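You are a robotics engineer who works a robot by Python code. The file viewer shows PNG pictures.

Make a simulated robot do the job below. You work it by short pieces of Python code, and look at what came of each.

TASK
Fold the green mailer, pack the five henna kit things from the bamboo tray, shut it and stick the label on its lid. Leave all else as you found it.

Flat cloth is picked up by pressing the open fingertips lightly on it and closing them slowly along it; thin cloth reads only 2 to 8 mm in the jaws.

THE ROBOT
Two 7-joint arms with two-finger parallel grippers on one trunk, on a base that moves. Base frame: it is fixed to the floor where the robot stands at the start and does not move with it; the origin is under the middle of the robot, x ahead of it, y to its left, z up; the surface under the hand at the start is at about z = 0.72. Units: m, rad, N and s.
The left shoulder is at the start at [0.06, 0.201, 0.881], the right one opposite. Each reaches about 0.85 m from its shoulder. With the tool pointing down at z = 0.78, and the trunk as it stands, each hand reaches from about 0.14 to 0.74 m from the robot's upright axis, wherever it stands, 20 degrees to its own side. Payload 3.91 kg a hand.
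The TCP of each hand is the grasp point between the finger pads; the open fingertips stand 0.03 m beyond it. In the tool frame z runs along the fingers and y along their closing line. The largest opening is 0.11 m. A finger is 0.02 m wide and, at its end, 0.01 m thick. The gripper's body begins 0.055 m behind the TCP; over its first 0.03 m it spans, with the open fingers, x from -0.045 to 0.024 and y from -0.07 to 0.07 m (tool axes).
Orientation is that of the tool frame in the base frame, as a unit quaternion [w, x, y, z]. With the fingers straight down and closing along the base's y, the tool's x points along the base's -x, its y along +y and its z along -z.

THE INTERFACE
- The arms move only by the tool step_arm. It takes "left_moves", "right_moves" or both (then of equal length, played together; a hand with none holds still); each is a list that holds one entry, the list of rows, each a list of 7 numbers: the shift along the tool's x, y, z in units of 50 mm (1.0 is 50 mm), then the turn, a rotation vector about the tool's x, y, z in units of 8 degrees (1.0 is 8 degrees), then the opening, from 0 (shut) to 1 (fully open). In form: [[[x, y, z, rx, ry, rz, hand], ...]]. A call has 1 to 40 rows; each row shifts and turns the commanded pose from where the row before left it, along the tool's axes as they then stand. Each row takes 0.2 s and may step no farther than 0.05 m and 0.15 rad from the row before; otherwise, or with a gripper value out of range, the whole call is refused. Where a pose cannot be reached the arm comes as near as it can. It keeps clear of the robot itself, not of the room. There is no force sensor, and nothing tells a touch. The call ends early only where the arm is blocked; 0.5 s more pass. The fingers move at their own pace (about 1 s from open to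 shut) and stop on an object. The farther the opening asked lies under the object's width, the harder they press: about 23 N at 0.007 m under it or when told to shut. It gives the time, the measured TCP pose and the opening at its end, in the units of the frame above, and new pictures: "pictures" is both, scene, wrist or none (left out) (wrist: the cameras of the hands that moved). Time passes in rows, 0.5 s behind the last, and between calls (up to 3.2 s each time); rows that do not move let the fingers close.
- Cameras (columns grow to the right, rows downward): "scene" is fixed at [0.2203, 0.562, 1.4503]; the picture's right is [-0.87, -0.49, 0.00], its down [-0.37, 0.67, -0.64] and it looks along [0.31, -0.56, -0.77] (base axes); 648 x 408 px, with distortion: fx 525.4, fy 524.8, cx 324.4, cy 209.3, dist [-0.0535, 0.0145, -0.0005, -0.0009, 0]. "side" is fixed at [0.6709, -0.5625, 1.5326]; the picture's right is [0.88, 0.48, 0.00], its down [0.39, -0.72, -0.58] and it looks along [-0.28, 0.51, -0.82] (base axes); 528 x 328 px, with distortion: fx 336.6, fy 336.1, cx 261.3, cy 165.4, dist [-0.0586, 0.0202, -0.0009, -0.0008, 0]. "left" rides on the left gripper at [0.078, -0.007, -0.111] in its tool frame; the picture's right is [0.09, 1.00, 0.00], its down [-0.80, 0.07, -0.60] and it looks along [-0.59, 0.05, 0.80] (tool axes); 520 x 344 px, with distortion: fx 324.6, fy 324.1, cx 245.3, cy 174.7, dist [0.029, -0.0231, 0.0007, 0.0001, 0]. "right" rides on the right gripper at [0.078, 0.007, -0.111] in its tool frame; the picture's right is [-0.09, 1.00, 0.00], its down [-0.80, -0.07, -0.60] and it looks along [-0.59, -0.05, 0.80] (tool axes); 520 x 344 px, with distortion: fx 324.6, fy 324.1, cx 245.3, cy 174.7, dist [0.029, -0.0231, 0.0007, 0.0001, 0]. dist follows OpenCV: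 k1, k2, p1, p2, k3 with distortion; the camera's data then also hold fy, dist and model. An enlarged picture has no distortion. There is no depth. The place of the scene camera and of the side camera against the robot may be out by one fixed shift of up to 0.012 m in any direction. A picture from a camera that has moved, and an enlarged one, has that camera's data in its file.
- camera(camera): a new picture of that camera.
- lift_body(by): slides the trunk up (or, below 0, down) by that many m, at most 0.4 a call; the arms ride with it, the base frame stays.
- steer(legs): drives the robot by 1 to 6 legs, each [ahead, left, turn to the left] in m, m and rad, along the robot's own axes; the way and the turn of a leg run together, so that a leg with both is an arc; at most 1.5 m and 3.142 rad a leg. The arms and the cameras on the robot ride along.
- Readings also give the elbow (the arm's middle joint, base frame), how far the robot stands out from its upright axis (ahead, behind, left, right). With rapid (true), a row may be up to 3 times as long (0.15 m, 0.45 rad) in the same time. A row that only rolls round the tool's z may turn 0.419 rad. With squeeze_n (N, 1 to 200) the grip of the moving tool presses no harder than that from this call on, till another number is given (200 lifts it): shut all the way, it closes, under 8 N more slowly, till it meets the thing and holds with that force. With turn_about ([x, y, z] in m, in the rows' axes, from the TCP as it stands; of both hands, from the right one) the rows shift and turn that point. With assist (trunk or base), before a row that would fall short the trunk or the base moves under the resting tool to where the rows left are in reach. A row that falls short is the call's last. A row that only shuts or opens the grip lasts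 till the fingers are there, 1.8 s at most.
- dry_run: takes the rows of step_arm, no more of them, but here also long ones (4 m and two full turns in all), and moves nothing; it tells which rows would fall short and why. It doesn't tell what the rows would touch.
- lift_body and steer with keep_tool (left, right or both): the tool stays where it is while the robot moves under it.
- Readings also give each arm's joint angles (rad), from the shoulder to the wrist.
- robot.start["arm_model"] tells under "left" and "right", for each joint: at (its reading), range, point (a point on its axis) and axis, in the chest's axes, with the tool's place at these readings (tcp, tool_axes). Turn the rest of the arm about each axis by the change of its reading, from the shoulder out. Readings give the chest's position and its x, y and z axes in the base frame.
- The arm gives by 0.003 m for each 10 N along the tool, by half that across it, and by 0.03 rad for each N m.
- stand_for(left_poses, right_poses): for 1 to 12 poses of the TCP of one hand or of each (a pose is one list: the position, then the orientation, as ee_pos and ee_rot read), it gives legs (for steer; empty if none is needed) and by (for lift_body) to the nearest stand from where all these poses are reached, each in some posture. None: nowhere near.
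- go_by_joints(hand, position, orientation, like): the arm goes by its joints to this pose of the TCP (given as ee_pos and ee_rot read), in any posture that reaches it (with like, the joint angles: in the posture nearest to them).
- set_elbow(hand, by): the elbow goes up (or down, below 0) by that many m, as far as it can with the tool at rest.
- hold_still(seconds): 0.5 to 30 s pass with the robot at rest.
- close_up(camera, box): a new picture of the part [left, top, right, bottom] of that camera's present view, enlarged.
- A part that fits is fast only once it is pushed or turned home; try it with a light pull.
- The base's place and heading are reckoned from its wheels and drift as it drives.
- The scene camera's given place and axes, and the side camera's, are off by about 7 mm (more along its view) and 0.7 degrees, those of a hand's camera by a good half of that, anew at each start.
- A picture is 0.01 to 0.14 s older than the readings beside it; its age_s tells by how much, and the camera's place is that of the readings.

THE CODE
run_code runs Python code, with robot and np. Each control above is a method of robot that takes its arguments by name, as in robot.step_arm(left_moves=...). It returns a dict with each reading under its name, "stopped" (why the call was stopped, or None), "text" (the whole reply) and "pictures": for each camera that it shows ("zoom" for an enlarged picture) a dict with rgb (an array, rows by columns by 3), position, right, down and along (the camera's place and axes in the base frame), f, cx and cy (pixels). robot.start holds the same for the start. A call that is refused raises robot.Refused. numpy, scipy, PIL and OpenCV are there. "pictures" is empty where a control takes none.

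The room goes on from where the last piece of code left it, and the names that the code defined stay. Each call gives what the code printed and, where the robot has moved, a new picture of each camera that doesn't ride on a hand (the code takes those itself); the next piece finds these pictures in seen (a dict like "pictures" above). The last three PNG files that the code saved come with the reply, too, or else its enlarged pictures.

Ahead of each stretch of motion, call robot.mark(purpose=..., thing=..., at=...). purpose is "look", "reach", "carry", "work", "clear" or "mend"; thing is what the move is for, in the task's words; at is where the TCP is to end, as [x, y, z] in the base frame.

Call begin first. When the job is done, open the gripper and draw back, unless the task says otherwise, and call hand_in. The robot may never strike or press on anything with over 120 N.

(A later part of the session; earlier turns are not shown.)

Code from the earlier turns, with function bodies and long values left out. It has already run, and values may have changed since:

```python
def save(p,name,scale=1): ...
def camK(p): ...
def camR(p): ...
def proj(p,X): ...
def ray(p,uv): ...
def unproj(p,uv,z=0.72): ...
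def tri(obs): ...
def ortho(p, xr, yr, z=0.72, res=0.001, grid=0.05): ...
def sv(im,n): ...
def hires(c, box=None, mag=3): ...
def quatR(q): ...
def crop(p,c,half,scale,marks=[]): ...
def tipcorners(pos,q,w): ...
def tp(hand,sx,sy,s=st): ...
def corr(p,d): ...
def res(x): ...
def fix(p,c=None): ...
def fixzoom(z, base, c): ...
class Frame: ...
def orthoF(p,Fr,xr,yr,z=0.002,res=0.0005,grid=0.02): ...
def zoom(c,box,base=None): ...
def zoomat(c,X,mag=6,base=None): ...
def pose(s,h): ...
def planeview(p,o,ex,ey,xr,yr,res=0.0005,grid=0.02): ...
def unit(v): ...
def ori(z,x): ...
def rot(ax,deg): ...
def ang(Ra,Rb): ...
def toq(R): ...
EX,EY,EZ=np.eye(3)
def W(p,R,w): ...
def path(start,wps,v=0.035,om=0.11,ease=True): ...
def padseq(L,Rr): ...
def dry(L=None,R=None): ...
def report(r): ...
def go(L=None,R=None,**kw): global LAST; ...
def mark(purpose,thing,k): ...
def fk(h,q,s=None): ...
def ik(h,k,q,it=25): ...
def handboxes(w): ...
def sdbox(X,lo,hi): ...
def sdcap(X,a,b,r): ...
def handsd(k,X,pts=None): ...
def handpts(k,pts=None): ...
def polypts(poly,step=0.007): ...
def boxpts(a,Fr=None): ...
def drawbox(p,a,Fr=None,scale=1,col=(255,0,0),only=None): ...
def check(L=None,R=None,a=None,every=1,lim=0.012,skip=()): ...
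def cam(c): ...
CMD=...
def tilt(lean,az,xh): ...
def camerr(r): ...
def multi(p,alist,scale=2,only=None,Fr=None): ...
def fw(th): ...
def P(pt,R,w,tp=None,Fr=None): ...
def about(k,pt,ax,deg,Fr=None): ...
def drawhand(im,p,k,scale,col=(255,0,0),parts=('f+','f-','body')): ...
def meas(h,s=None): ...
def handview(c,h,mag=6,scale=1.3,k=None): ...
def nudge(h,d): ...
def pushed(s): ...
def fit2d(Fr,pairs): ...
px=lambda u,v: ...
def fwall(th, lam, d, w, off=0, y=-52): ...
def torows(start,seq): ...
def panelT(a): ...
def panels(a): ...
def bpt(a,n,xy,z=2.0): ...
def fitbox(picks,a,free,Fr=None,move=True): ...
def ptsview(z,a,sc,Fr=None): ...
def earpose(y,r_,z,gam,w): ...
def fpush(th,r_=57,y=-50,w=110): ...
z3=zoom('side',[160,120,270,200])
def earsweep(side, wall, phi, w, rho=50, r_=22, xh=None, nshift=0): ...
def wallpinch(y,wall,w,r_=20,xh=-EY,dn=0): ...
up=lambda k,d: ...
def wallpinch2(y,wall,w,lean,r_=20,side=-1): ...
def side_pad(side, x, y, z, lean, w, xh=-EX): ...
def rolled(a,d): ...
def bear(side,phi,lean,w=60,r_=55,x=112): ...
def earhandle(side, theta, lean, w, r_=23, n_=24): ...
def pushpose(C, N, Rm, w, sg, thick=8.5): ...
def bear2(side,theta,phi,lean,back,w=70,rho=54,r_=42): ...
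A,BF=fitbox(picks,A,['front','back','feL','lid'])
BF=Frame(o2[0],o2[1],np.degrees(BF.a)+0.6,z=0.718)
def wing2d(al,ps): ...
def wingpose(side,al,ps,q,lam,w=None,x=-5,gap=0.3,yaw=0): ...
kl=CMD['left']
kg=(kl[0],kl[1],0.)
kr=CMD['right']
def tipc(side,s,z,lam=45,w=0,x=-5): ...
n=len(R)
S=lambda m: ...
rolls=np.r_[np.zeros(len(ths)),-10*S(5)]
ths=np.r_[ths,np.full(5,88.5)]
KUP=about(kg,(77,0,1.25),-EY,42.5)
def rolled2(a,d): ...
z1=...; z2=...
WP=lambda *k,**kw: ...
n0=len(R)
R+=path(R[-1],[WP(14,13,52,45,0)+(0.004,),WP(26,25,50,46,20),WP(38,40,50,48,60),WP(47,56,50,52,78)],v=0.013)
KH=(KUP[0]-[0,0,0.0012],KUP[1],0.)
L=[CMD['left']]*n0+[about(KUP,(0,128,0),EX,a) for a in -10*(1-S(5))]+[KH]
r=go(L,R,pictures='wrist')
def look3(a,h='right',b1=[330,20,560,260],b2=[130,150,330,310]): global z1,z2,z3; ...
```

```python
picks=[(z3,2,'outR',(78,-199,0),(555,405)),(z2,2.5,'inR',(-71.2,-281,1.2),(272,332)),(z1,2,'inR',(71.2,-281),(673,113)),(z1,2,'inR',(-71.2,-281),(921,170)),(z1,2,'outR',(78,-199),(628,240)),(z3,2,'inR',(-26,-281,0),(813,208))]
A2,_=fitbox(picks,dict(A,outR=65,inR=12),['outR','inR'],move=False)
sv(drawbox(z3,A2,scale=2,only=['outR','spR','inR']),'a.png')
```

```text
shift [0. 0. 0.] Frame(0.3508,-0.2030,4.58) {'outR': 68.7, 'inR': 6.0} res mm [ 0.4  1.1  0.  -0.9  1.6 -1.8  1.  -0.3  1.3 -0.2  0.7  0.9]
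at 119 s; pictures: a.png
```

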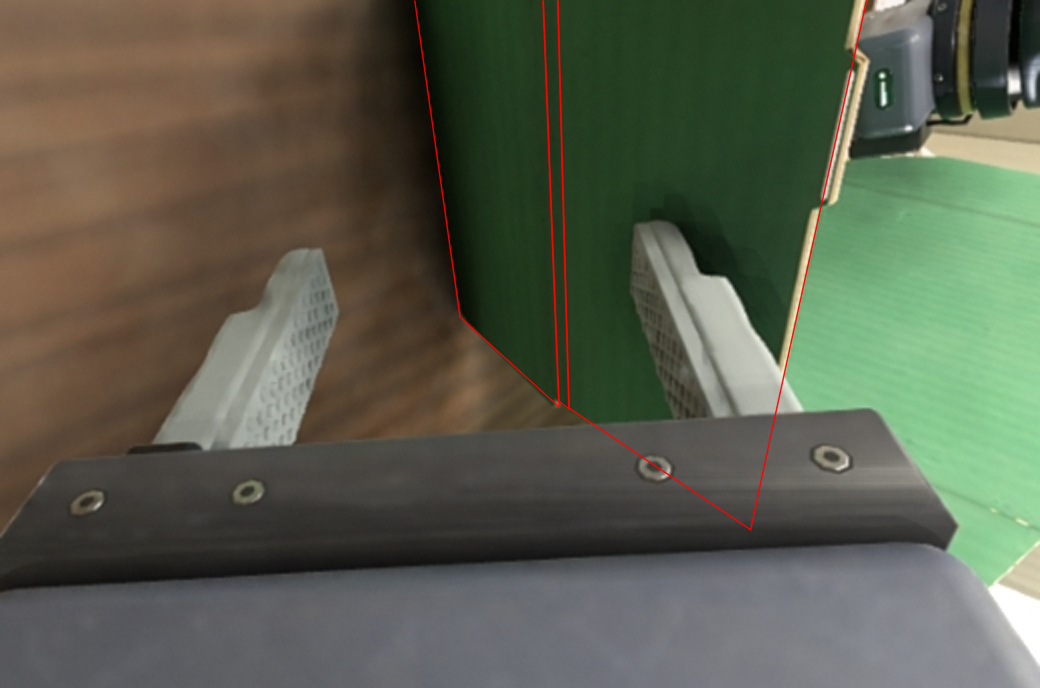

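```python
KS=[(80,7,46,53,72),(90,10,49,54,72),(90,30,50,54,72),(90,50,50,53,None),(90,70,50,45,None),(90,90,50,33,None),(90,110,49,17,None),(90,128,49,4,None),(90,148,50,0,None),(90,166,50,0,None)]
for k in KS: print(k,wingpose(-1,*k)[1])
R=path(CMD['right'],[WP(80,7,46,53,72),WP(90,10,49,54,72),WP(90,30,50,54,72)+(0.009,),WP(90,50,50,53,72)+(0.009,),WP(90,68,50,45.5,72)+(0.009,)],v=0.012)
print(wingpose(-1,90,50,50,53,72)[1],wingpose(-1,90,68,50,45.5,72)[1])
check(None,R,dict(A),lim=0.016,every=1,skip=('beL','inR','outR','spR')); t=dry(None,R)
```

```text
(80, 7, 46, 53, 72) {'w': 72, 'T': [144.0, 131.0], 'O': [187.0, 73.0], 'r_out': 82, 'gap': np.float64(52.1), 'cornergap': np.float64(35.2), 'E': [138.0, 161.0]}
(90, 10, 49, 54, 72) {'w': 72, 'T': [116.0, 135.0], 'O': [158.0, 77.0], 'r_out': 76, 'gap': np.float64(36.9), 'cornergap': np.float64(23.5), 'E': [106.0, 161.0]}
(90, 30, 50, 54, 72) {'w': 72, 'T': [95.0, 130.0], 'O': [138.0, 72.0], 'r_out': 71, 'gap': np.float64(16.4), 'cornergap': np.float64(15.4), 'E': [80.0, 152.0]}
(90, 50, 50, 53, None) {'w': np.float64(69.1), 'T': [80.0, 119.0], 'O': [122.0, 64.0], 'r_out': 62, 'gap': np.float64(0.3), 'cornergap': np.float64(12.7), 'E': [59.0, 135.0]}
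(90, 70, 50, 45, None) {'w': np.float64(72.9), 'T': [70.0, 103.0], 'O': [122.0, 52.0], 'r_out': 51, 'gap': np.float64(0.3), 'cornergap': np.float64(19.6), 'E': [45.0, 111.0]}
(90, 90, 50, 33, None) {'w': np.float64(66.5), 'T': [66.0, 86.0], 'O': [122.0, 50.0], 'r_out': 48, 'gap': np.float64(0.3), 'cornergap': np.float64(16.5), 'E': [40.0, 84.0]}
(90, 110, 49, 17, None) {'w': np.float64(55.4), 'T': [69.0, 68.0], 'O': [122.0, 52.0], 'r_out': 51, 'gap': np.float64(0.3), 'cornergap': np.float64(8.3), 'E': [44.0, 58.0]}
(90, 128, 49, 4, None) {'w': np.float64(46.4), 'T': [75.0, 54.0], 'O': [122.0, 50.0], 'r_out': 49, 'gap': np.float64(0.3), 'cornergap': np.float64(2.1), 'E': [55.0, 36.0]}
(90, 148, 50, 0, None) {'w': np.float64(34.9), 'T': [87.0, 40.0], 'O': [122.0, 40.0], 'r_out': 39, 'gap': np.float64(0.3), 'cornergap': np.float64(0.0), 'E': [74.0, 17.0]}
(90, 166, 50, 0, None) {'w': np.float64(20.8), 'T': [101.0, 33.0], 'O': [122.0, 33.0], 'r_out': 32, 'gap': np.float64(0.3), 'cornergap': np.float64(0.1), 'E': [96.0, 7.0]}
{'w': 72, 'T': [80.0, 119.0], 'O': [123.0, 61.0], 'r_out': 60, 'gap': np.float64(2.0), 'cornergap': np.float64(15.6), 'E': [59.0, 135.0]} {'w': 72, 'T': [71.0, 105.0], 'O': [121.0, 54.0], 'r_out': 53, 'gap': np.float64(-0.0), 'cornergap': np.float64(18.2), 'E': [46.0, 114.0]}
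rows 11 joint margin {'left': [np.float64(1.01), 4, 0], 'right': [np.float64(0.36), 6, 0]} end q {'left': [-0.77, 0.84, -0.36, 1.64, -0.31, 0.66, 0.8], 'right': [0.2, 0.55, -0.2, 1.52, 0.51, 1.34, -0.63]}
  near: right/f-/beR 2.8@10, left/f-/base 3.5@0, left/f+/outL 3.6@0, left/f+/base 3.8@0, left/table 4.4@0, left/f-/outL 4.5@0, right/f-/feR 13.1@10, left/pod/dustL 14.2@0, left/pod/lid 14.4@0
dry 11 rows: every row is in reach
at 119 s; pictures: scene, side
```

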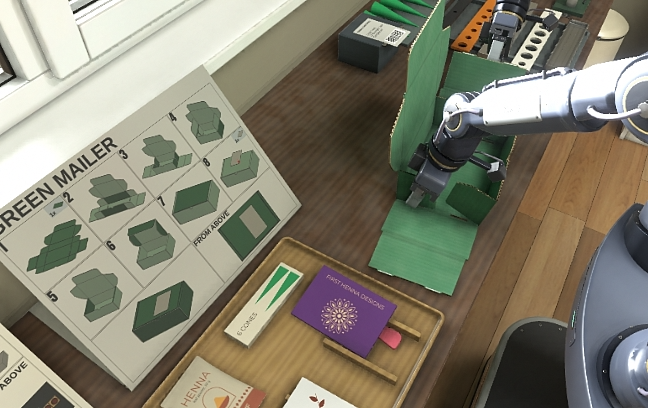

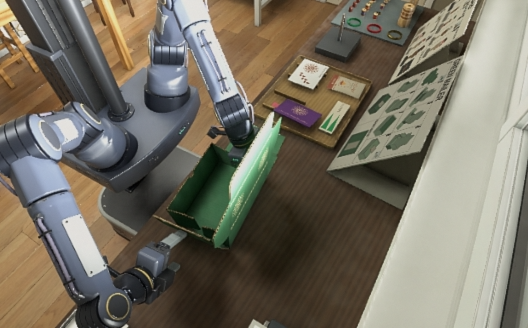

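```python
R=path(CMD['right'],[WP(80,7,46,53,72),WP(90,10,49,54,72),WP(90,30,50,54,72)+(0.009,),WP(90,50,50,53,72)+(0.009,)],v=0.012)
mark('work','green mailer: right side wall',R[-1])
r=go(None,R,pictures='wrist')
look3(dict(A,outR=90,inR=50))
```

```text
left tip(box mm) [ 47.  118.1  10.1] err mm [0.4 1.1 2.9] err deg [-0.4 -0.3  0.1] w 2.4 q [-0.78  0.83 -0.36  1.65 -0.31  0.66  0.8 ]
right tip(box mm) [  -4.3 -103.2   91.2] err mm [ 0.9 -0.6  0.1] err deg [0.5 0.4 0.1] w 71.4 q [ 0.22  0.6  -0.25  1.47  0.62  1.48 -0.7 ]
t 121.4 stopped None chest z 0.8811
at 121 s; pictures: scene, side, a.png, b.png, c.png
```

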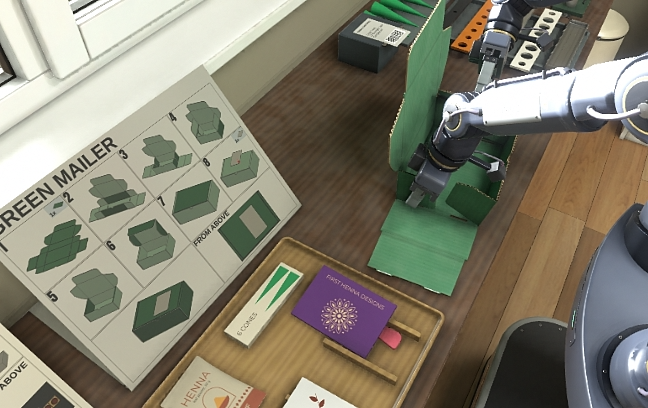

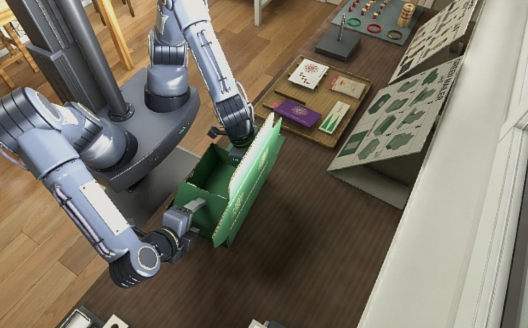

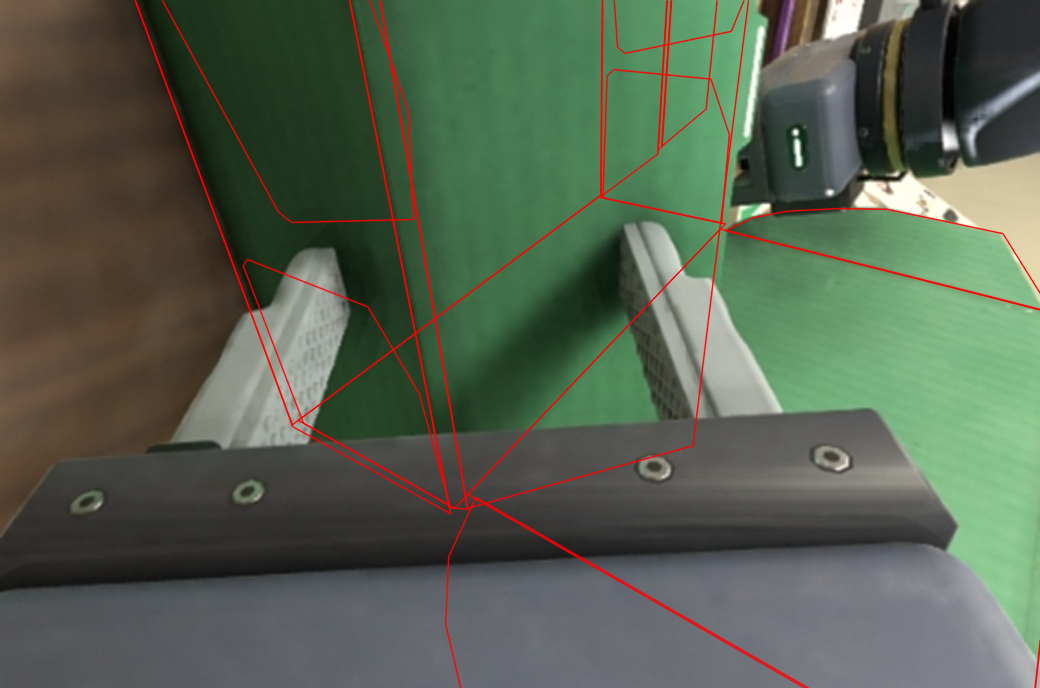

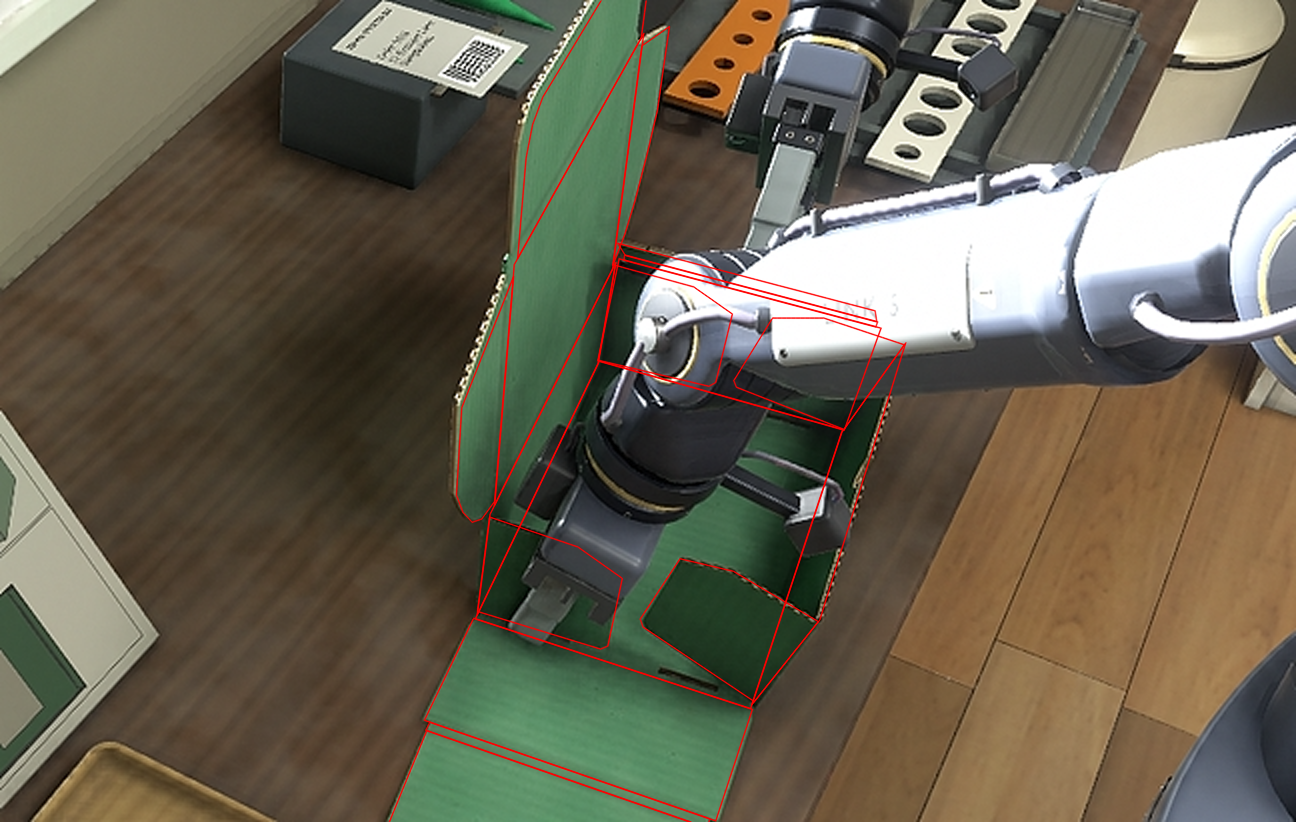

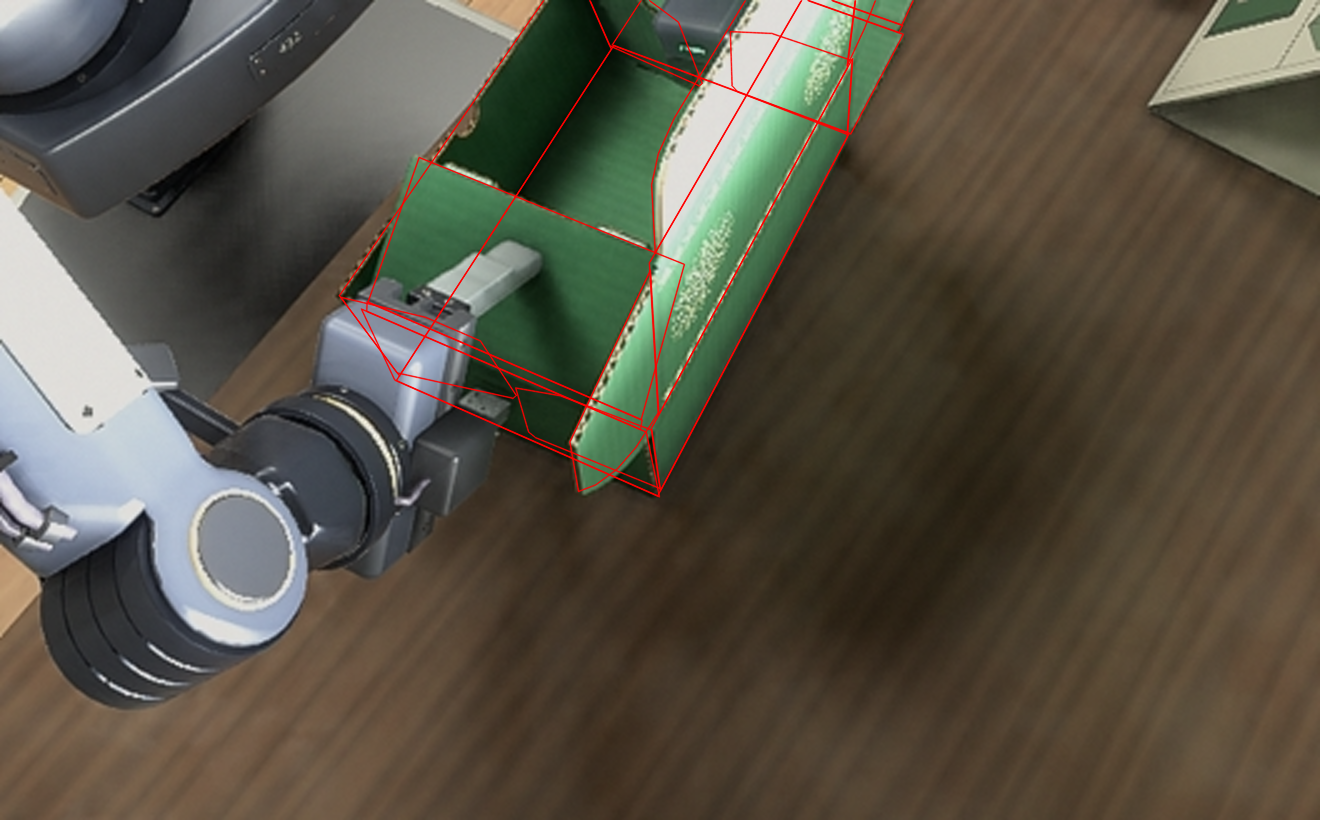

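```python
R=path(CMD['right'],[WP(90,68,50,45.5,72)]+[WP(*k,gap=0.8) for k in[(90,90,50,33,None),(90,110,49,17,None),(90,128,49,4,None)]],v=0.008,om=0.085)
check(None,R,dict(A),lim=0.016,every=1,skip=('beL','inR','outR','spR','beR','feR')); t=dry(None,R)
mark('work','green mailer: right side wall',R[-1])
r=go(None,R,pictures='wrist')
look3(dict(A,outR=90,inR=128)); save(cam('left'),'b.png',2)
```

```text
rows 11 joint margin {'left': [np.float64(1.01), 4, 0], 'right': [np.float64(0.6), 6, 0]} end q {'left': [-0.77, 0.84, -0.36, 1.64, -0.31, 0.66, 0.8], 'right': [-0.38, 0.51, -0.49, 1.69, -0.06, 0.99, -0.1]}
  near: left/f-/base 3.5@0, left/f+/outL 3.6@0, left/f+/base 3.8@0, left/table 4.4@0, left/f-/outL 4.5@0, left/pod/dustL 14.2@0, left/pod/lid 14.4@0
dry 11 rows: every row is in reach
left tip(box mm) [ 47.1 118.2  10.1] err mm [0.4 1.2 2.9] err deg [-0.3 -0.4  0. ] w 2.4 q [-0.78  0.83 -0.36  1.65 -0.31  0.66  0.8 ]
right tip(box mm) [ -2.7 -97.2  55.9] err mm [2.3 1.4 2.3] err deg [ 0.2 -0.1  0.3] w 47.5 q [-0.38  0.51 -0.48  1.68 -0.06  1.   -0.11]
t 123.9 stopped None chest z 0.8815
at 124 s; pictures: scene, side, a.png, c.png, b.png
```

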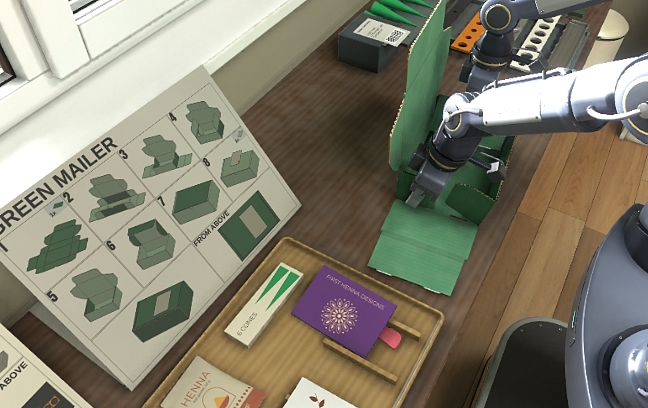

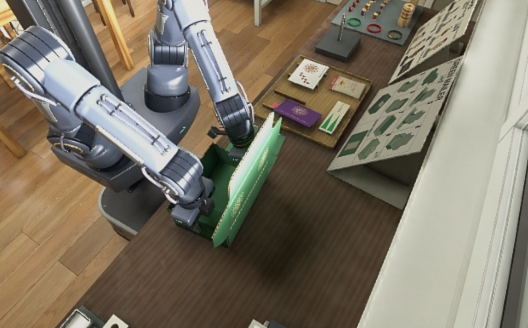

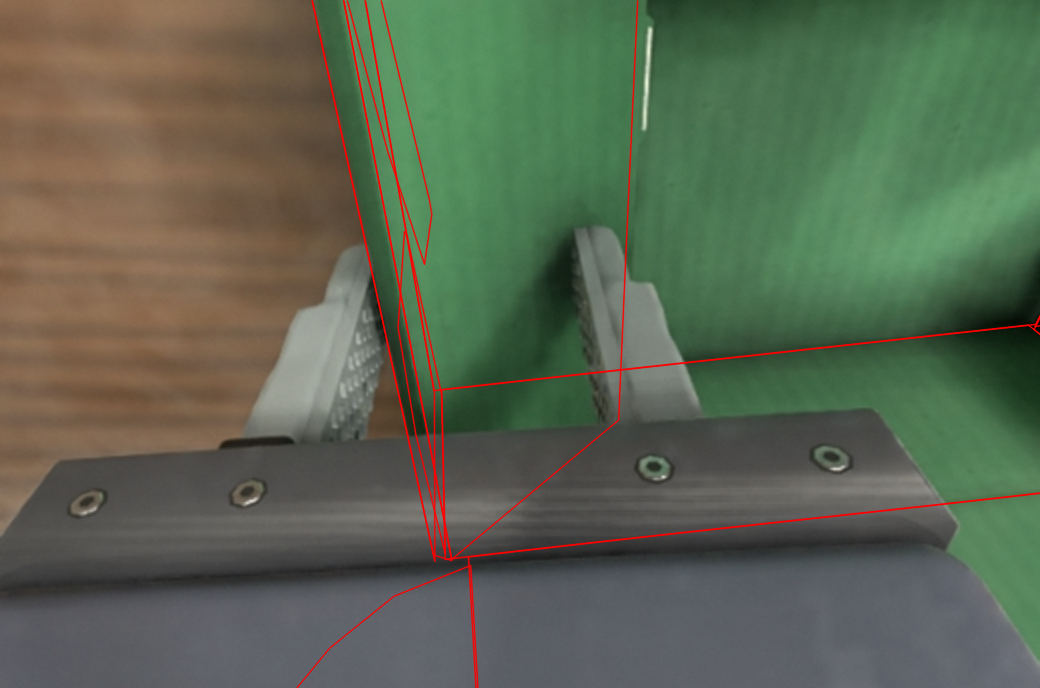

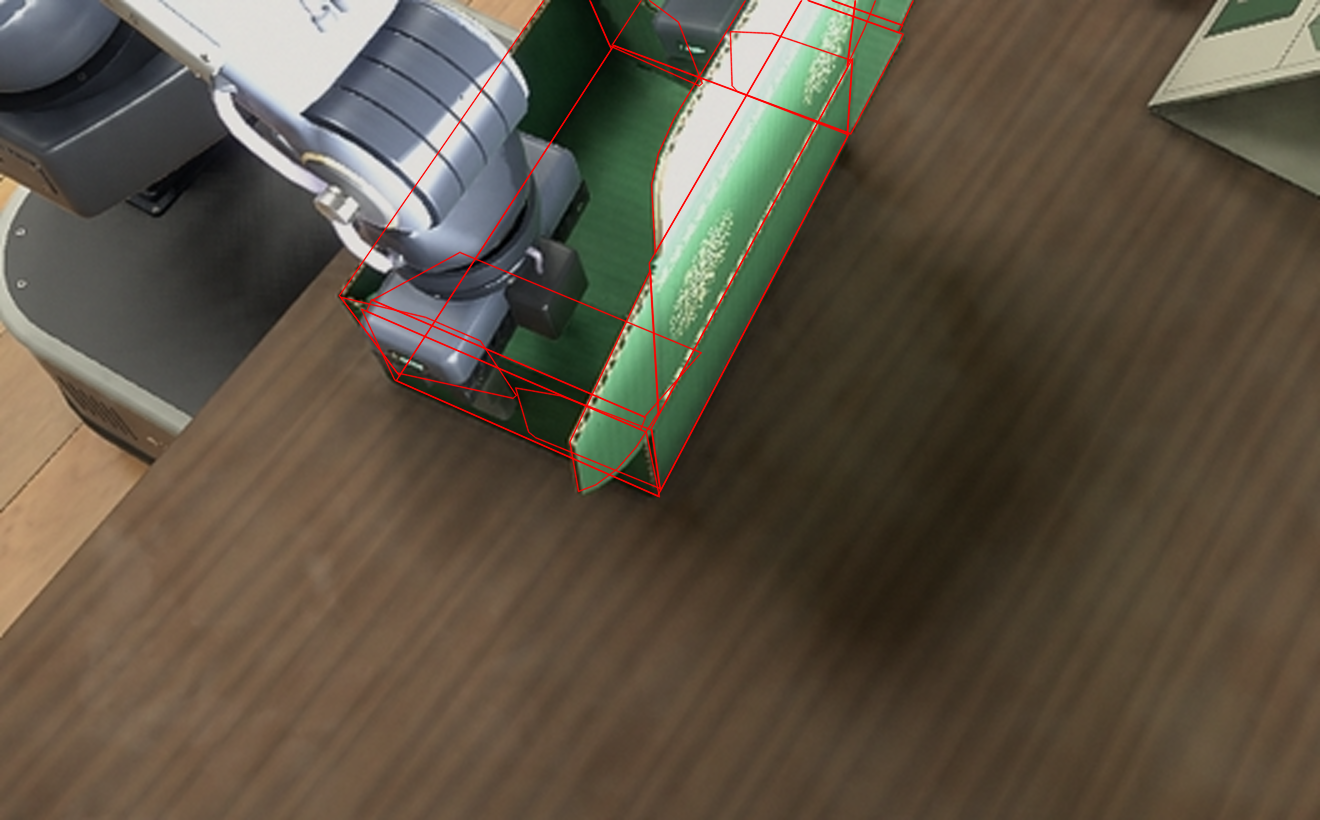

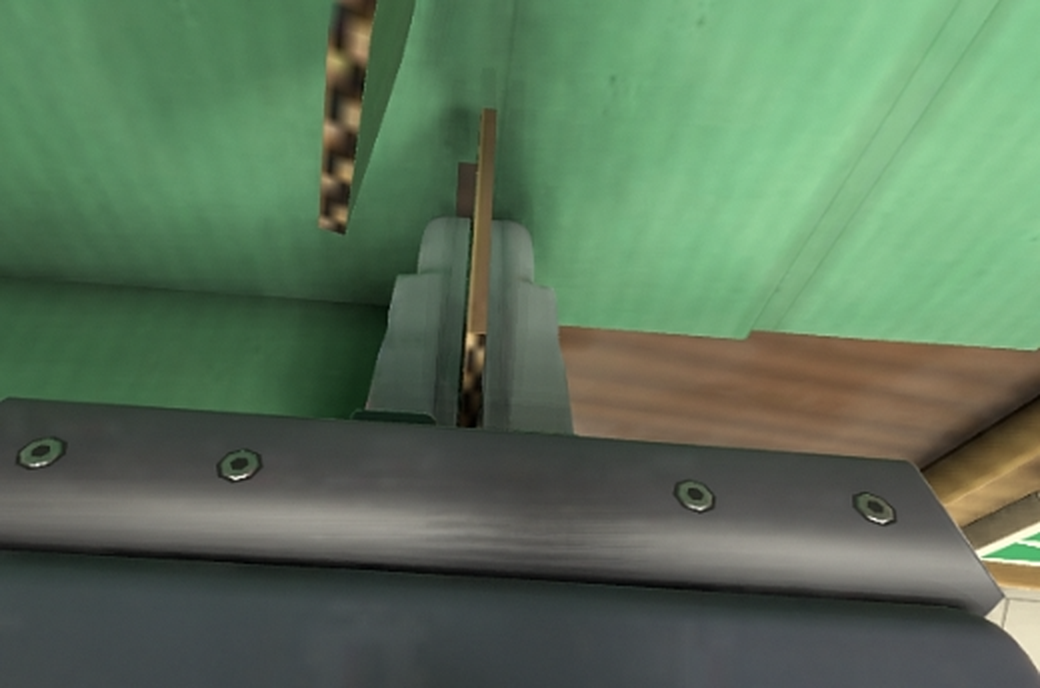

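```python
import inspect
print(A)
for h in ('left','right'):
    p,R,w=CMD[h]; print(h,np.round(BF.l(p),1) if True else p, np.round(R,3).tolist(), w)
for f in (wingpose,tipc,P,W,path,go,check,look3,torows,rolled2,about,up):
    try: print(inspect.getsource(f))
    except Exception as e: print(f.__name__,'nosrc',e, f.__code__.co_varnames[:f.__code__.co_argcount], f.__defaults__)
```

```text
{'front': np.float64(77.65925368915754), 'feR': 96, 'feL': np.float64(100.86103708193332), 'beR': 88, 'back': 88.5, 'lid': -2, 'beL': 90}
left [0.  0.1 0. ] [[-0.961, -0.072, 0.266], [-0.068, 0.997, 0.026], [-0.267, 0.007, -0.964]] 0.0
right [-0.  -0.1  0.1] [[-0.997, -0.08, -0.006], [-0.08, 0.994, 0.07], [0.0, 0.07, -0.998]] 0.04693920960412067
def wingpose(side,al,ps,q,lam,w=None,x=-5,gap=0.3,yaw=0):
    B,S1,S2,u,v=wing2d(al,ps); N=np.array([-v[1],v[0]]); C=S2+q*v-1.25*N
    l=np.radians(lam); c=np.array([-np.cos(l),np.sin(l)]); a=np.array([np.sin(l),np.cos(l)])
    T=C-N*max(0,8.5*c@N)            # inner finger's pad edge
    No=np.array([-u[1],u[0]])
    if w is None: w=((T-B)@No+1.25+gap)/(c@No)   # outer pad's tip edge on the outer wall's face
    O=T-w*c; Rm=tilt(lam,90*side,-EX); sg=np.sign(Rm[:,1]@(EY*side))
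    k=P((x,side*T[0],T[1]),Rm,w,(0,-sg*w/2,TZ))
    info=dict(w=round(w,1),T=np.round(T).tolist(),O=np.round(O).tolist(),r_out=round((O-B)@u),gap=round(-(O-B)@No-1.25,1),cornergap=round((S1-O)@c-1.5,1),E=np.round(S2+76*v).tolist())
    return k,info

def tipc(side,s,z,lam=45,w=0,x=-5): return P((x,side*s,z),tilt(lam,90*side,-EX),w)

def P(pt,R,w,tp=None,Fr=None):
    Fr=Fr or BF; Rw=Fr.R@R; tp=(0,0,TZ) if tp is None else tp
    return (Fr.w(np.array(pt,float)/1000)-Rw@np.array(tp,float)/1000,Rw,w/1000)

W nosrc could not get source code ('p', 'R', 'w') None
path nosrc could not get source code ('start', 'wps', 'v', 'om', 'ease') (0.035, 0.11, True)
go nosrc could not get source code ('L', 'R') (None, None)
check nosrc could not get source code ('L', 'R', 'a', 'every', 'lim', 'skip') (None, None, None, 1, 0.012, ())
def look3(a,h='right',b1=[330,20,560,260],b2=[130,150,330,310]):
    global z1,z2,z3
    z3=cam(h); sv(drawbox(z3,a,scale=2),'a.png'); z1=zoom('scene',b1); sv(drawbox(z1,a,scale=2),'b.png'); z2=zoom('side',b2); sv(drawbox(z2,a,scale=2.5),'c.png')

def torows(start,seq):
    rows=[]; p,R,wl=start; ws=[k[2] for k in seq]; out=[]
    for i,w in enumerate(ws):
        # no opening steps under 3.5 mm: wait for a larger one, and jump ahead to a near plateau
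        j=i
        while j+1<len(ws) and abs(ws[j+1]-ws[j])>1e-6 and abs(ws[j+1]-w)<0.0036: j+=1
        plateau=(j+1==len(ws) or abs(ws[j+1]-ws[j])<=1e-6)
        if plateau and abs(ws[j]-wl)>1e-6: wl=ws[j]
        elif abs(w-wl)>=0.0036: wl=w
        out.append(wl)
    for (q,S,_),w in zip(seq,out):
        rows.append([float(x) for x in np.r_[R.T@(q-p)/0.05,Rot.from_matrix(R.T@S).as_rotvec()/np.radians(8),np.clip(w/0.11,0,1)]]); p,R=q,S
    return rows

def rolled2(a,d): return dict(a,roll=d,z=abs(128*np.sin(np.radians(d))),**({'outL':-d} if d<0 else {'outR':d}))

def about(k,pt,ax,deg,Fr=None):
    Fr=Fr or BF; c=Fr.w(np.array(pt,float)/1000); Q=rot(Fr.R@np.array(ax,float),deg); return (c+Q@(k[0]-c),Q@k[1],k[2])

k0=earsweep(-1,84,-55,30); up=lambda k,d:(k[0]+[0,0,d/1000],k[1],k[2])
at 124 s; pictures: none, as the robot has not moved
```

```python
a=dict(A,outR=90,inR=128)
look3(a)
for ps,q,lam in ((128,49,4),(140,50,0),(148,50,0),(158,50,0),(166,50,0),(172,50,0),(176,50,0)):
    k,info=wingpose(-1,90,ps,q,lam,None,gap=0.8); print(ps,info, np.round(BF.l(k[0])*1000,1))
```

```text
128 {'w': np.float64(46.9), 'T': [75.0, 54.0], 'O': [122.0, 50.0], 'r_out': 49, 'gap': np.float64(0.8), 'cornergap': np.float64(2.6), 'E': [55.0, 36.0]} [  -5.  -100.8   83.5]
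140 {'w': np.float64(40.8), 'T': [81.0, 45.0], 'O': [122.0, 45.0], 'r_out': 44, 'gap': np.float64(0.8), 'cornergap': np.float64(0.5), 'E': [66.0, 24.0]} [  -5.  -101.7   76.3]
148 {'w': np.float64(35.4), 'T': [87.0, 40.0], 'O': [122.0, 40.0], 'r_out': 39, 'gap': np.float64(0.8), 'cornergap': np.float64(0.5), 'E': [74.0, 17.0]} [  -5.  -104.4   71.7]
158 {'w': np.float64(27.8), 'T': [94.0, 36.0], 'O': [122.0, 36.0], 'r_out': 34, 'gap': np.float64(0.8), 'cornergap': np.float64(0.6), 'E': [86.0, 11.0]} [  -5.  -108.1   67. ]
166 {'w': np.float64(21.3), 'T': [101.0, 33.0], 'O': [122.0, 33.0], 'r_out': 32, 'gap': np.float64(0.8), 'cornergap': np.float64(0.6), 'E': [96.0, 7.0]} [  -5.  -111.4   64.3]
172 {'w': np.float64(16.2), 'T': [106.0, 31.0], 'O': [122.0, 31.0], 'r_out': 30, 'gap': np.float64(0.8), 'cornergap': np.float64(0.5), 'E': [103.0, 5.0]} [  -5.  -113.9   62.8]
176 {'w': np.float64(12.8), 'T': [109.0, 31.0], 'O': [122.0, 31.0], 'r_out': 29, 'gap': np.float64(0.8), 'cornergap': np.float64(0.5), 'E': [109.0, 5.0]} [  -5.  -115.7   62.2]
at 124 s; pictures: a.png, b.png, c.png
```

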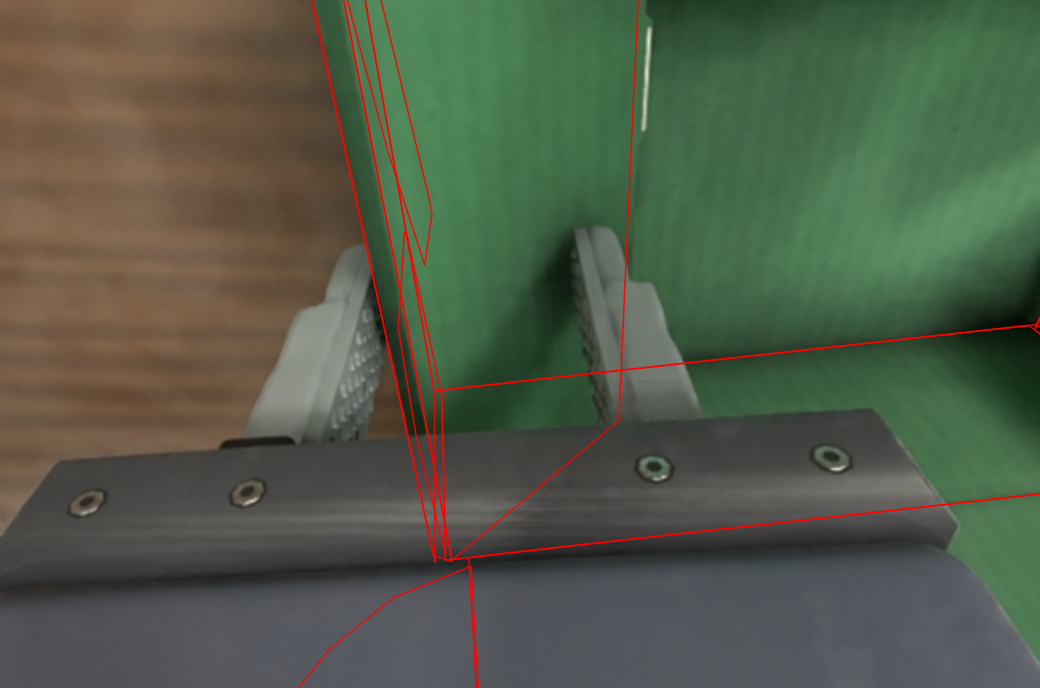

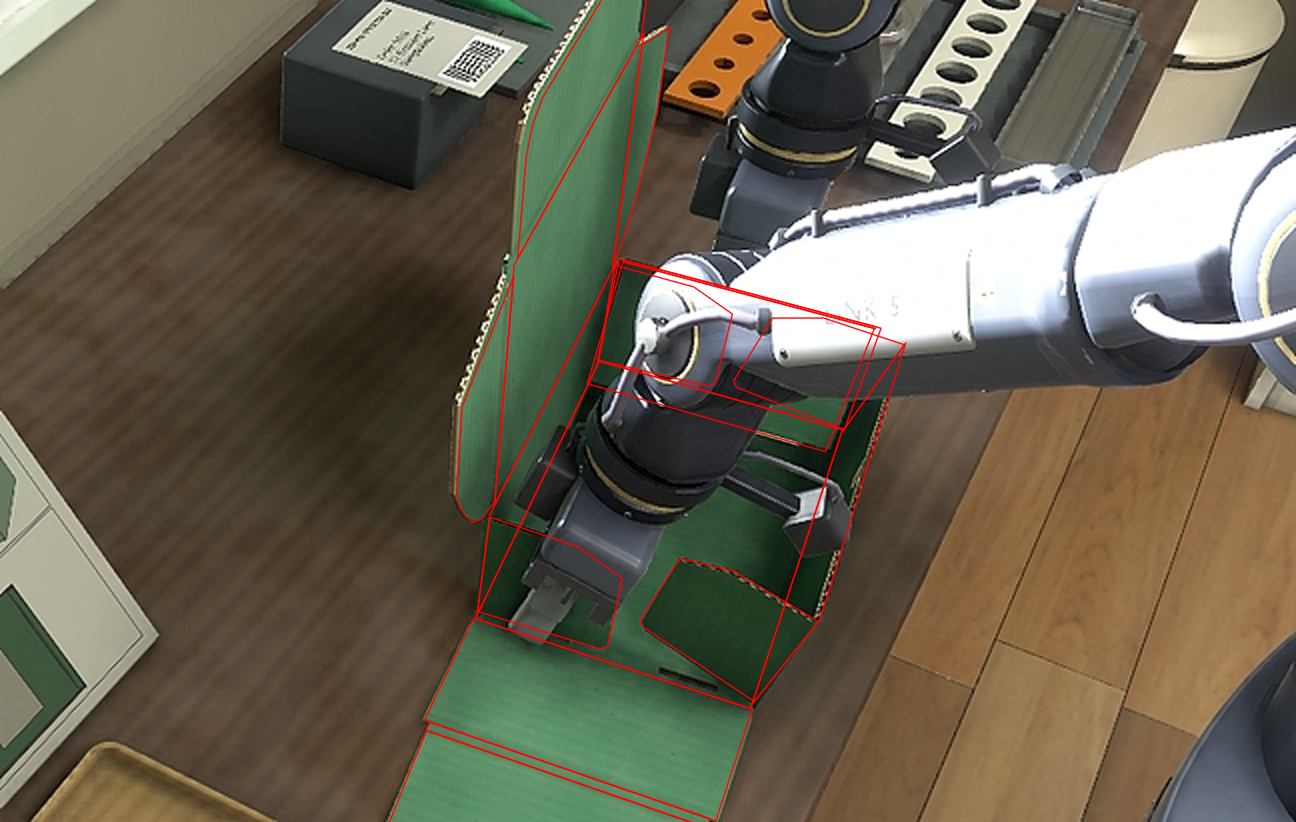

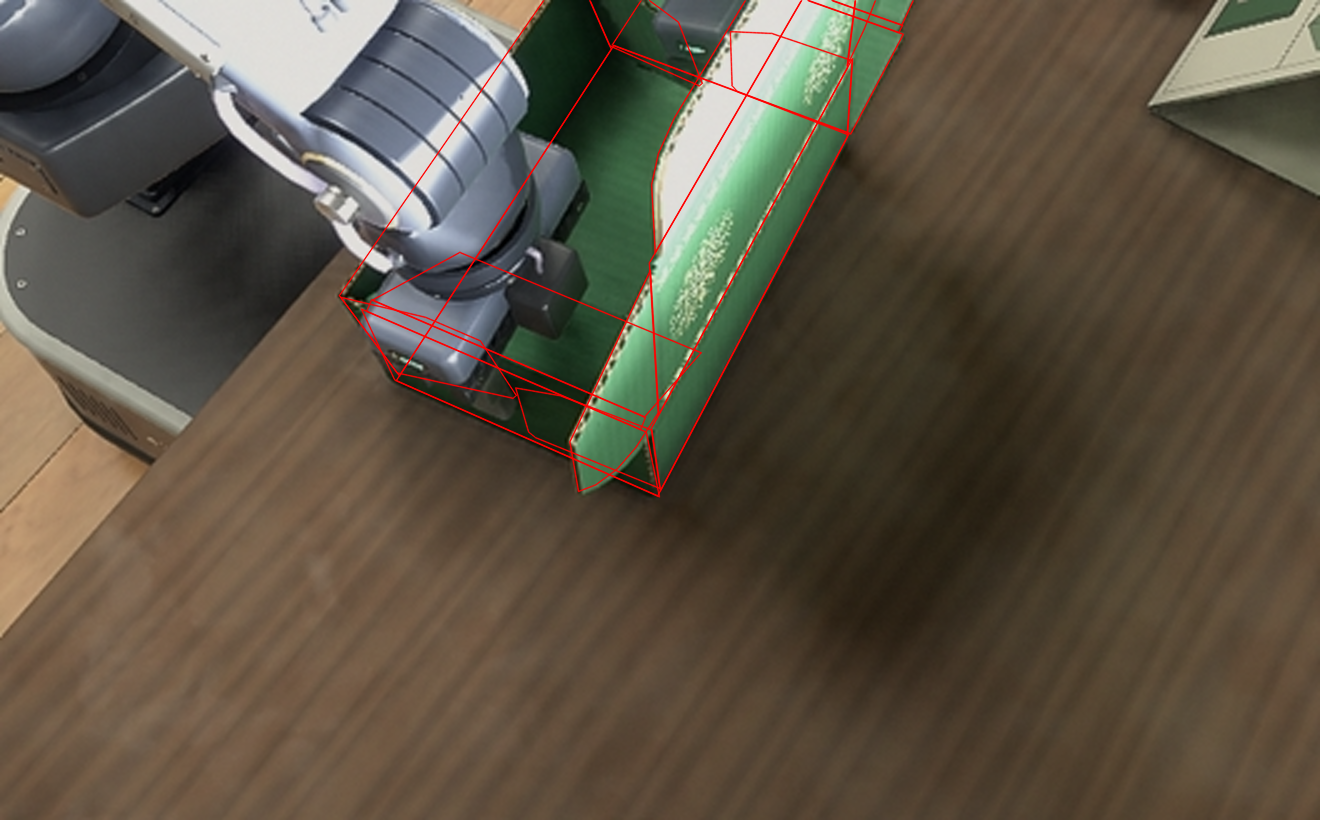

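```python
ks=[wingpose(-1,90,ps,q,0,None,gap=0.8)[0] for ps,q in ((148,50),(166,50))]
kf=P((-5,-117,29),tilt(0,0,-EX),9)
ks.append(kf)
seq=path(CMD['right'],ks,v=0.012)
print(len(seq),[round(k[2]*1000) for k in seq])
seq+= [(kf[0],kf[1],0.0)]
dry(None,seq)
mark('work','right side wall of the green mailer',kf)
go(None,seq)
a=dict(A,outR=90,inR=180); look3(a)
```

```text
3 [38, 25, 9]
dry 4 rows: every row is in reach
left tip(box mm) [ 45.4 115.2  10.2] err mm [-1.2 -1.7  3. ] err deg [-0.4 -0.3 -0.6] w 2.4 q [-0.78  0.83 -0.36  1.65 -0.31  0.66  0.79]
right tip(box mm) [  -3.5 -109.9   37.6] err mm [1.4 6.5 7.1] err deg [ 1.1 -0.3  0.5] w 34.3 q [-0.37  0.54 -0.5   1.7  -0.1   0.94 -0.09]
t 125.7 stopped None chest z 0.8806
at 127 s; pictures: scene, side, a.png, b.png, c.png
```

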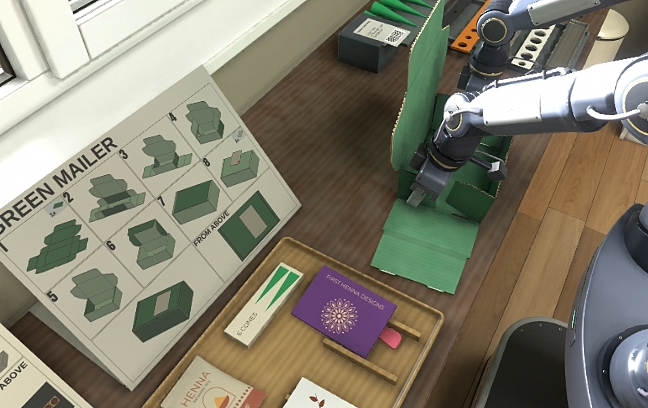

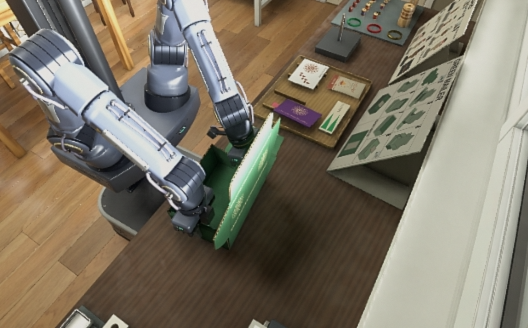

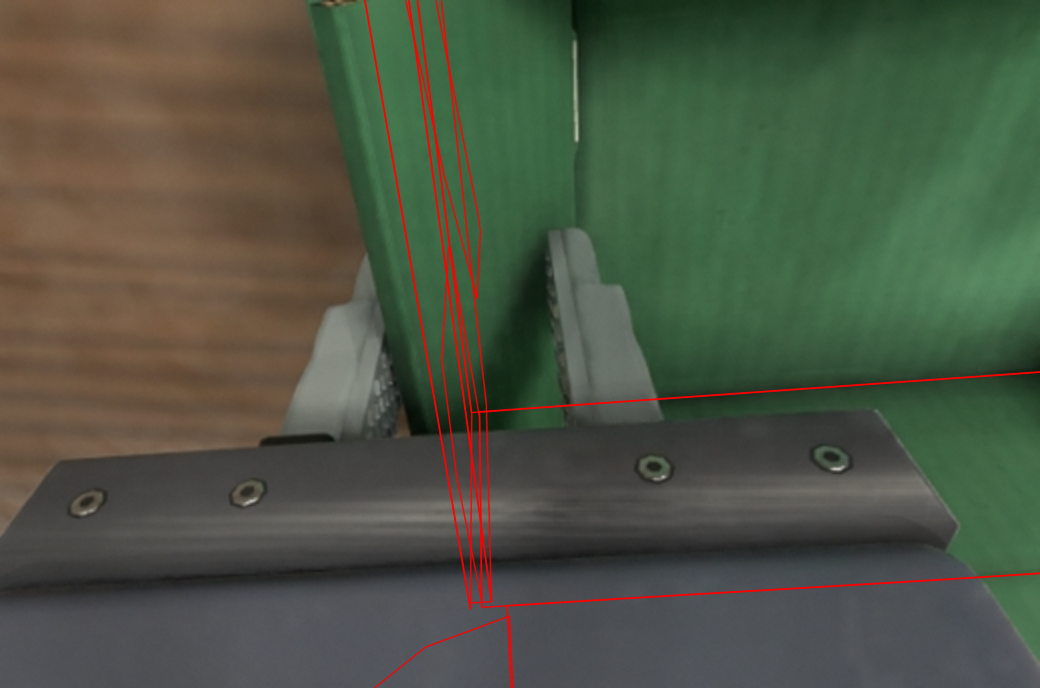

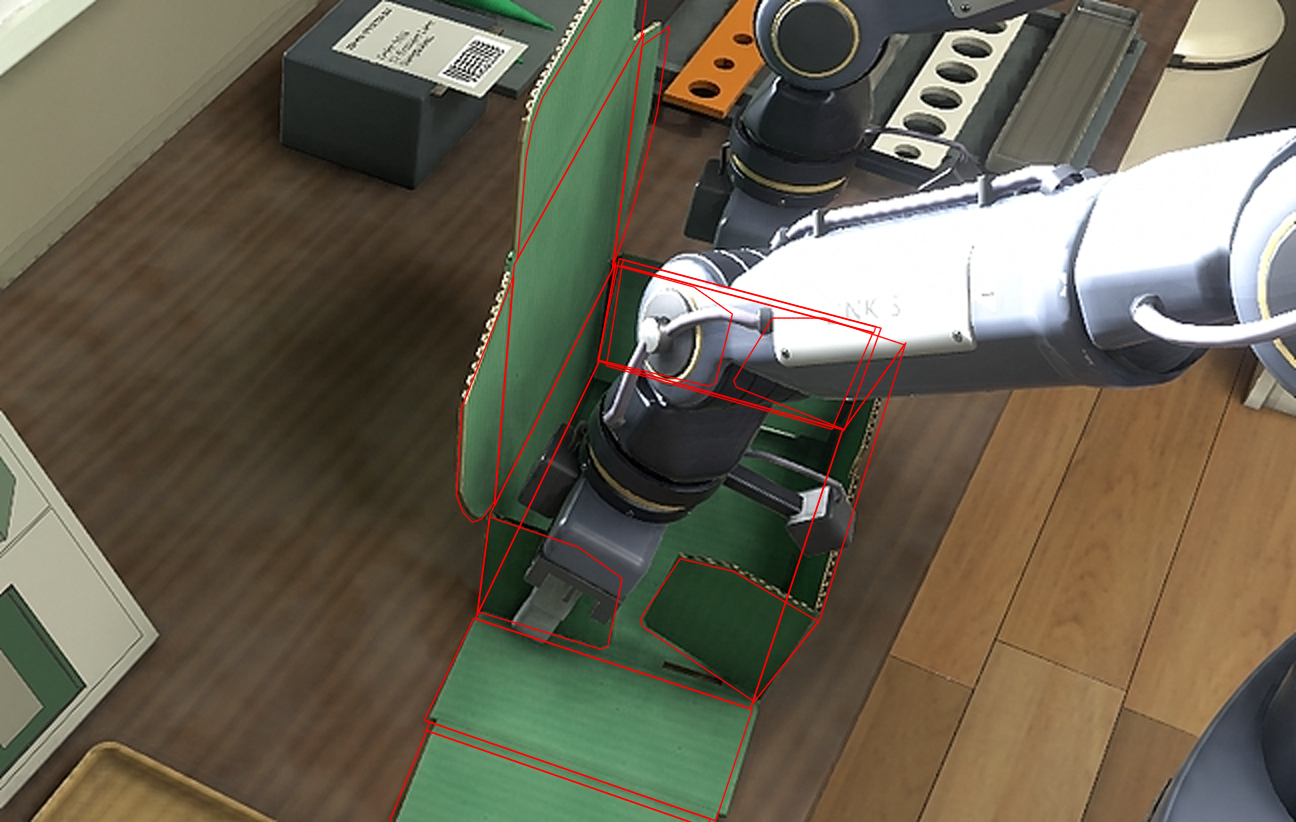

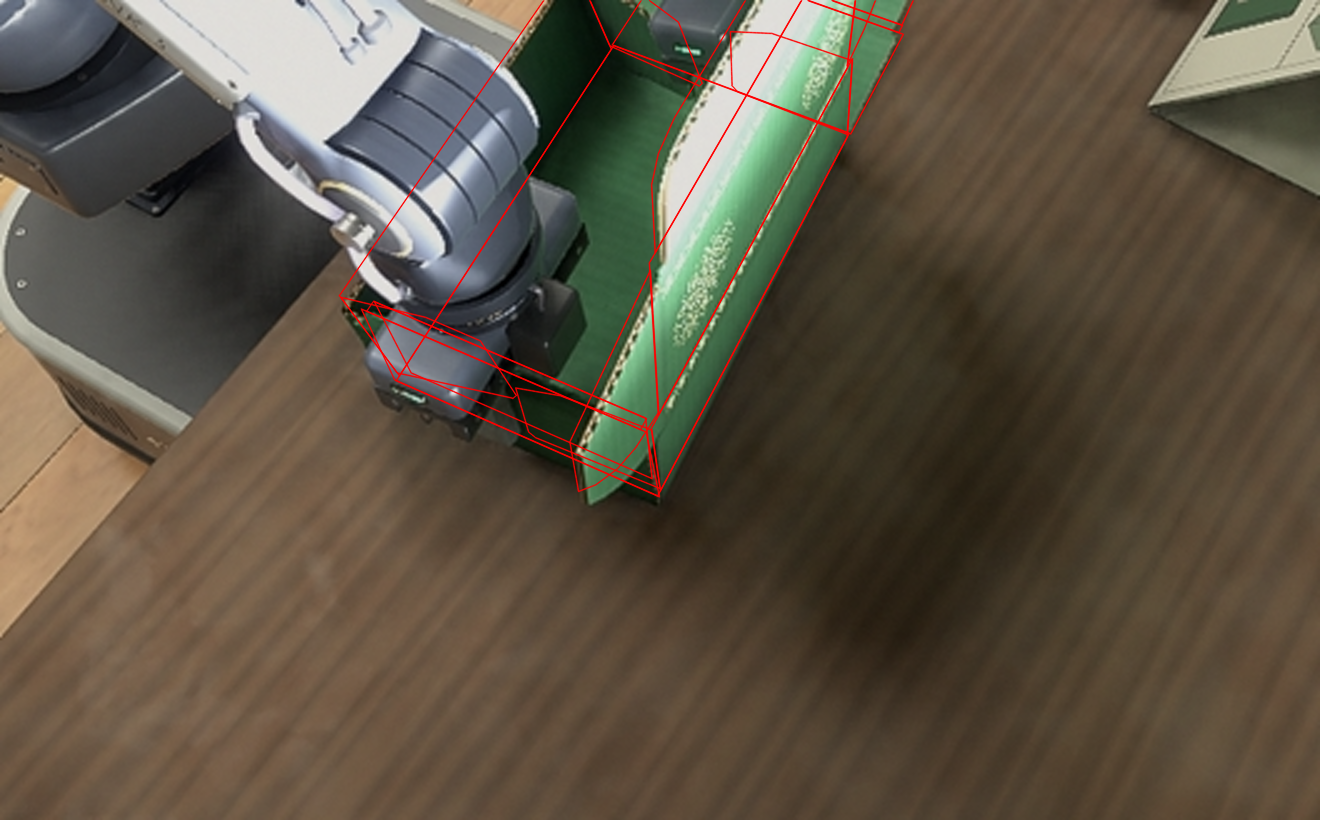

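```python
zl=cam('left'); save(zl,'a.png',2)
zr=cam('right'); save(zr,'b.png',2)
z1=zoom('scene',[430,80,530,200]); save(z1,'c.png',2)
print(meas('right'))
```

```text
(array([ 0.356 , -0.3135,  0.7856]), array([[-0.9961, -0.0879,  0.0031],
       [-0.0879,  0.9959,  0.0202],
       [-0.0049,  0.0198, -0.9998]]), 0.0343)
at 129 s; pictures: a.png, b.png, c.png
```

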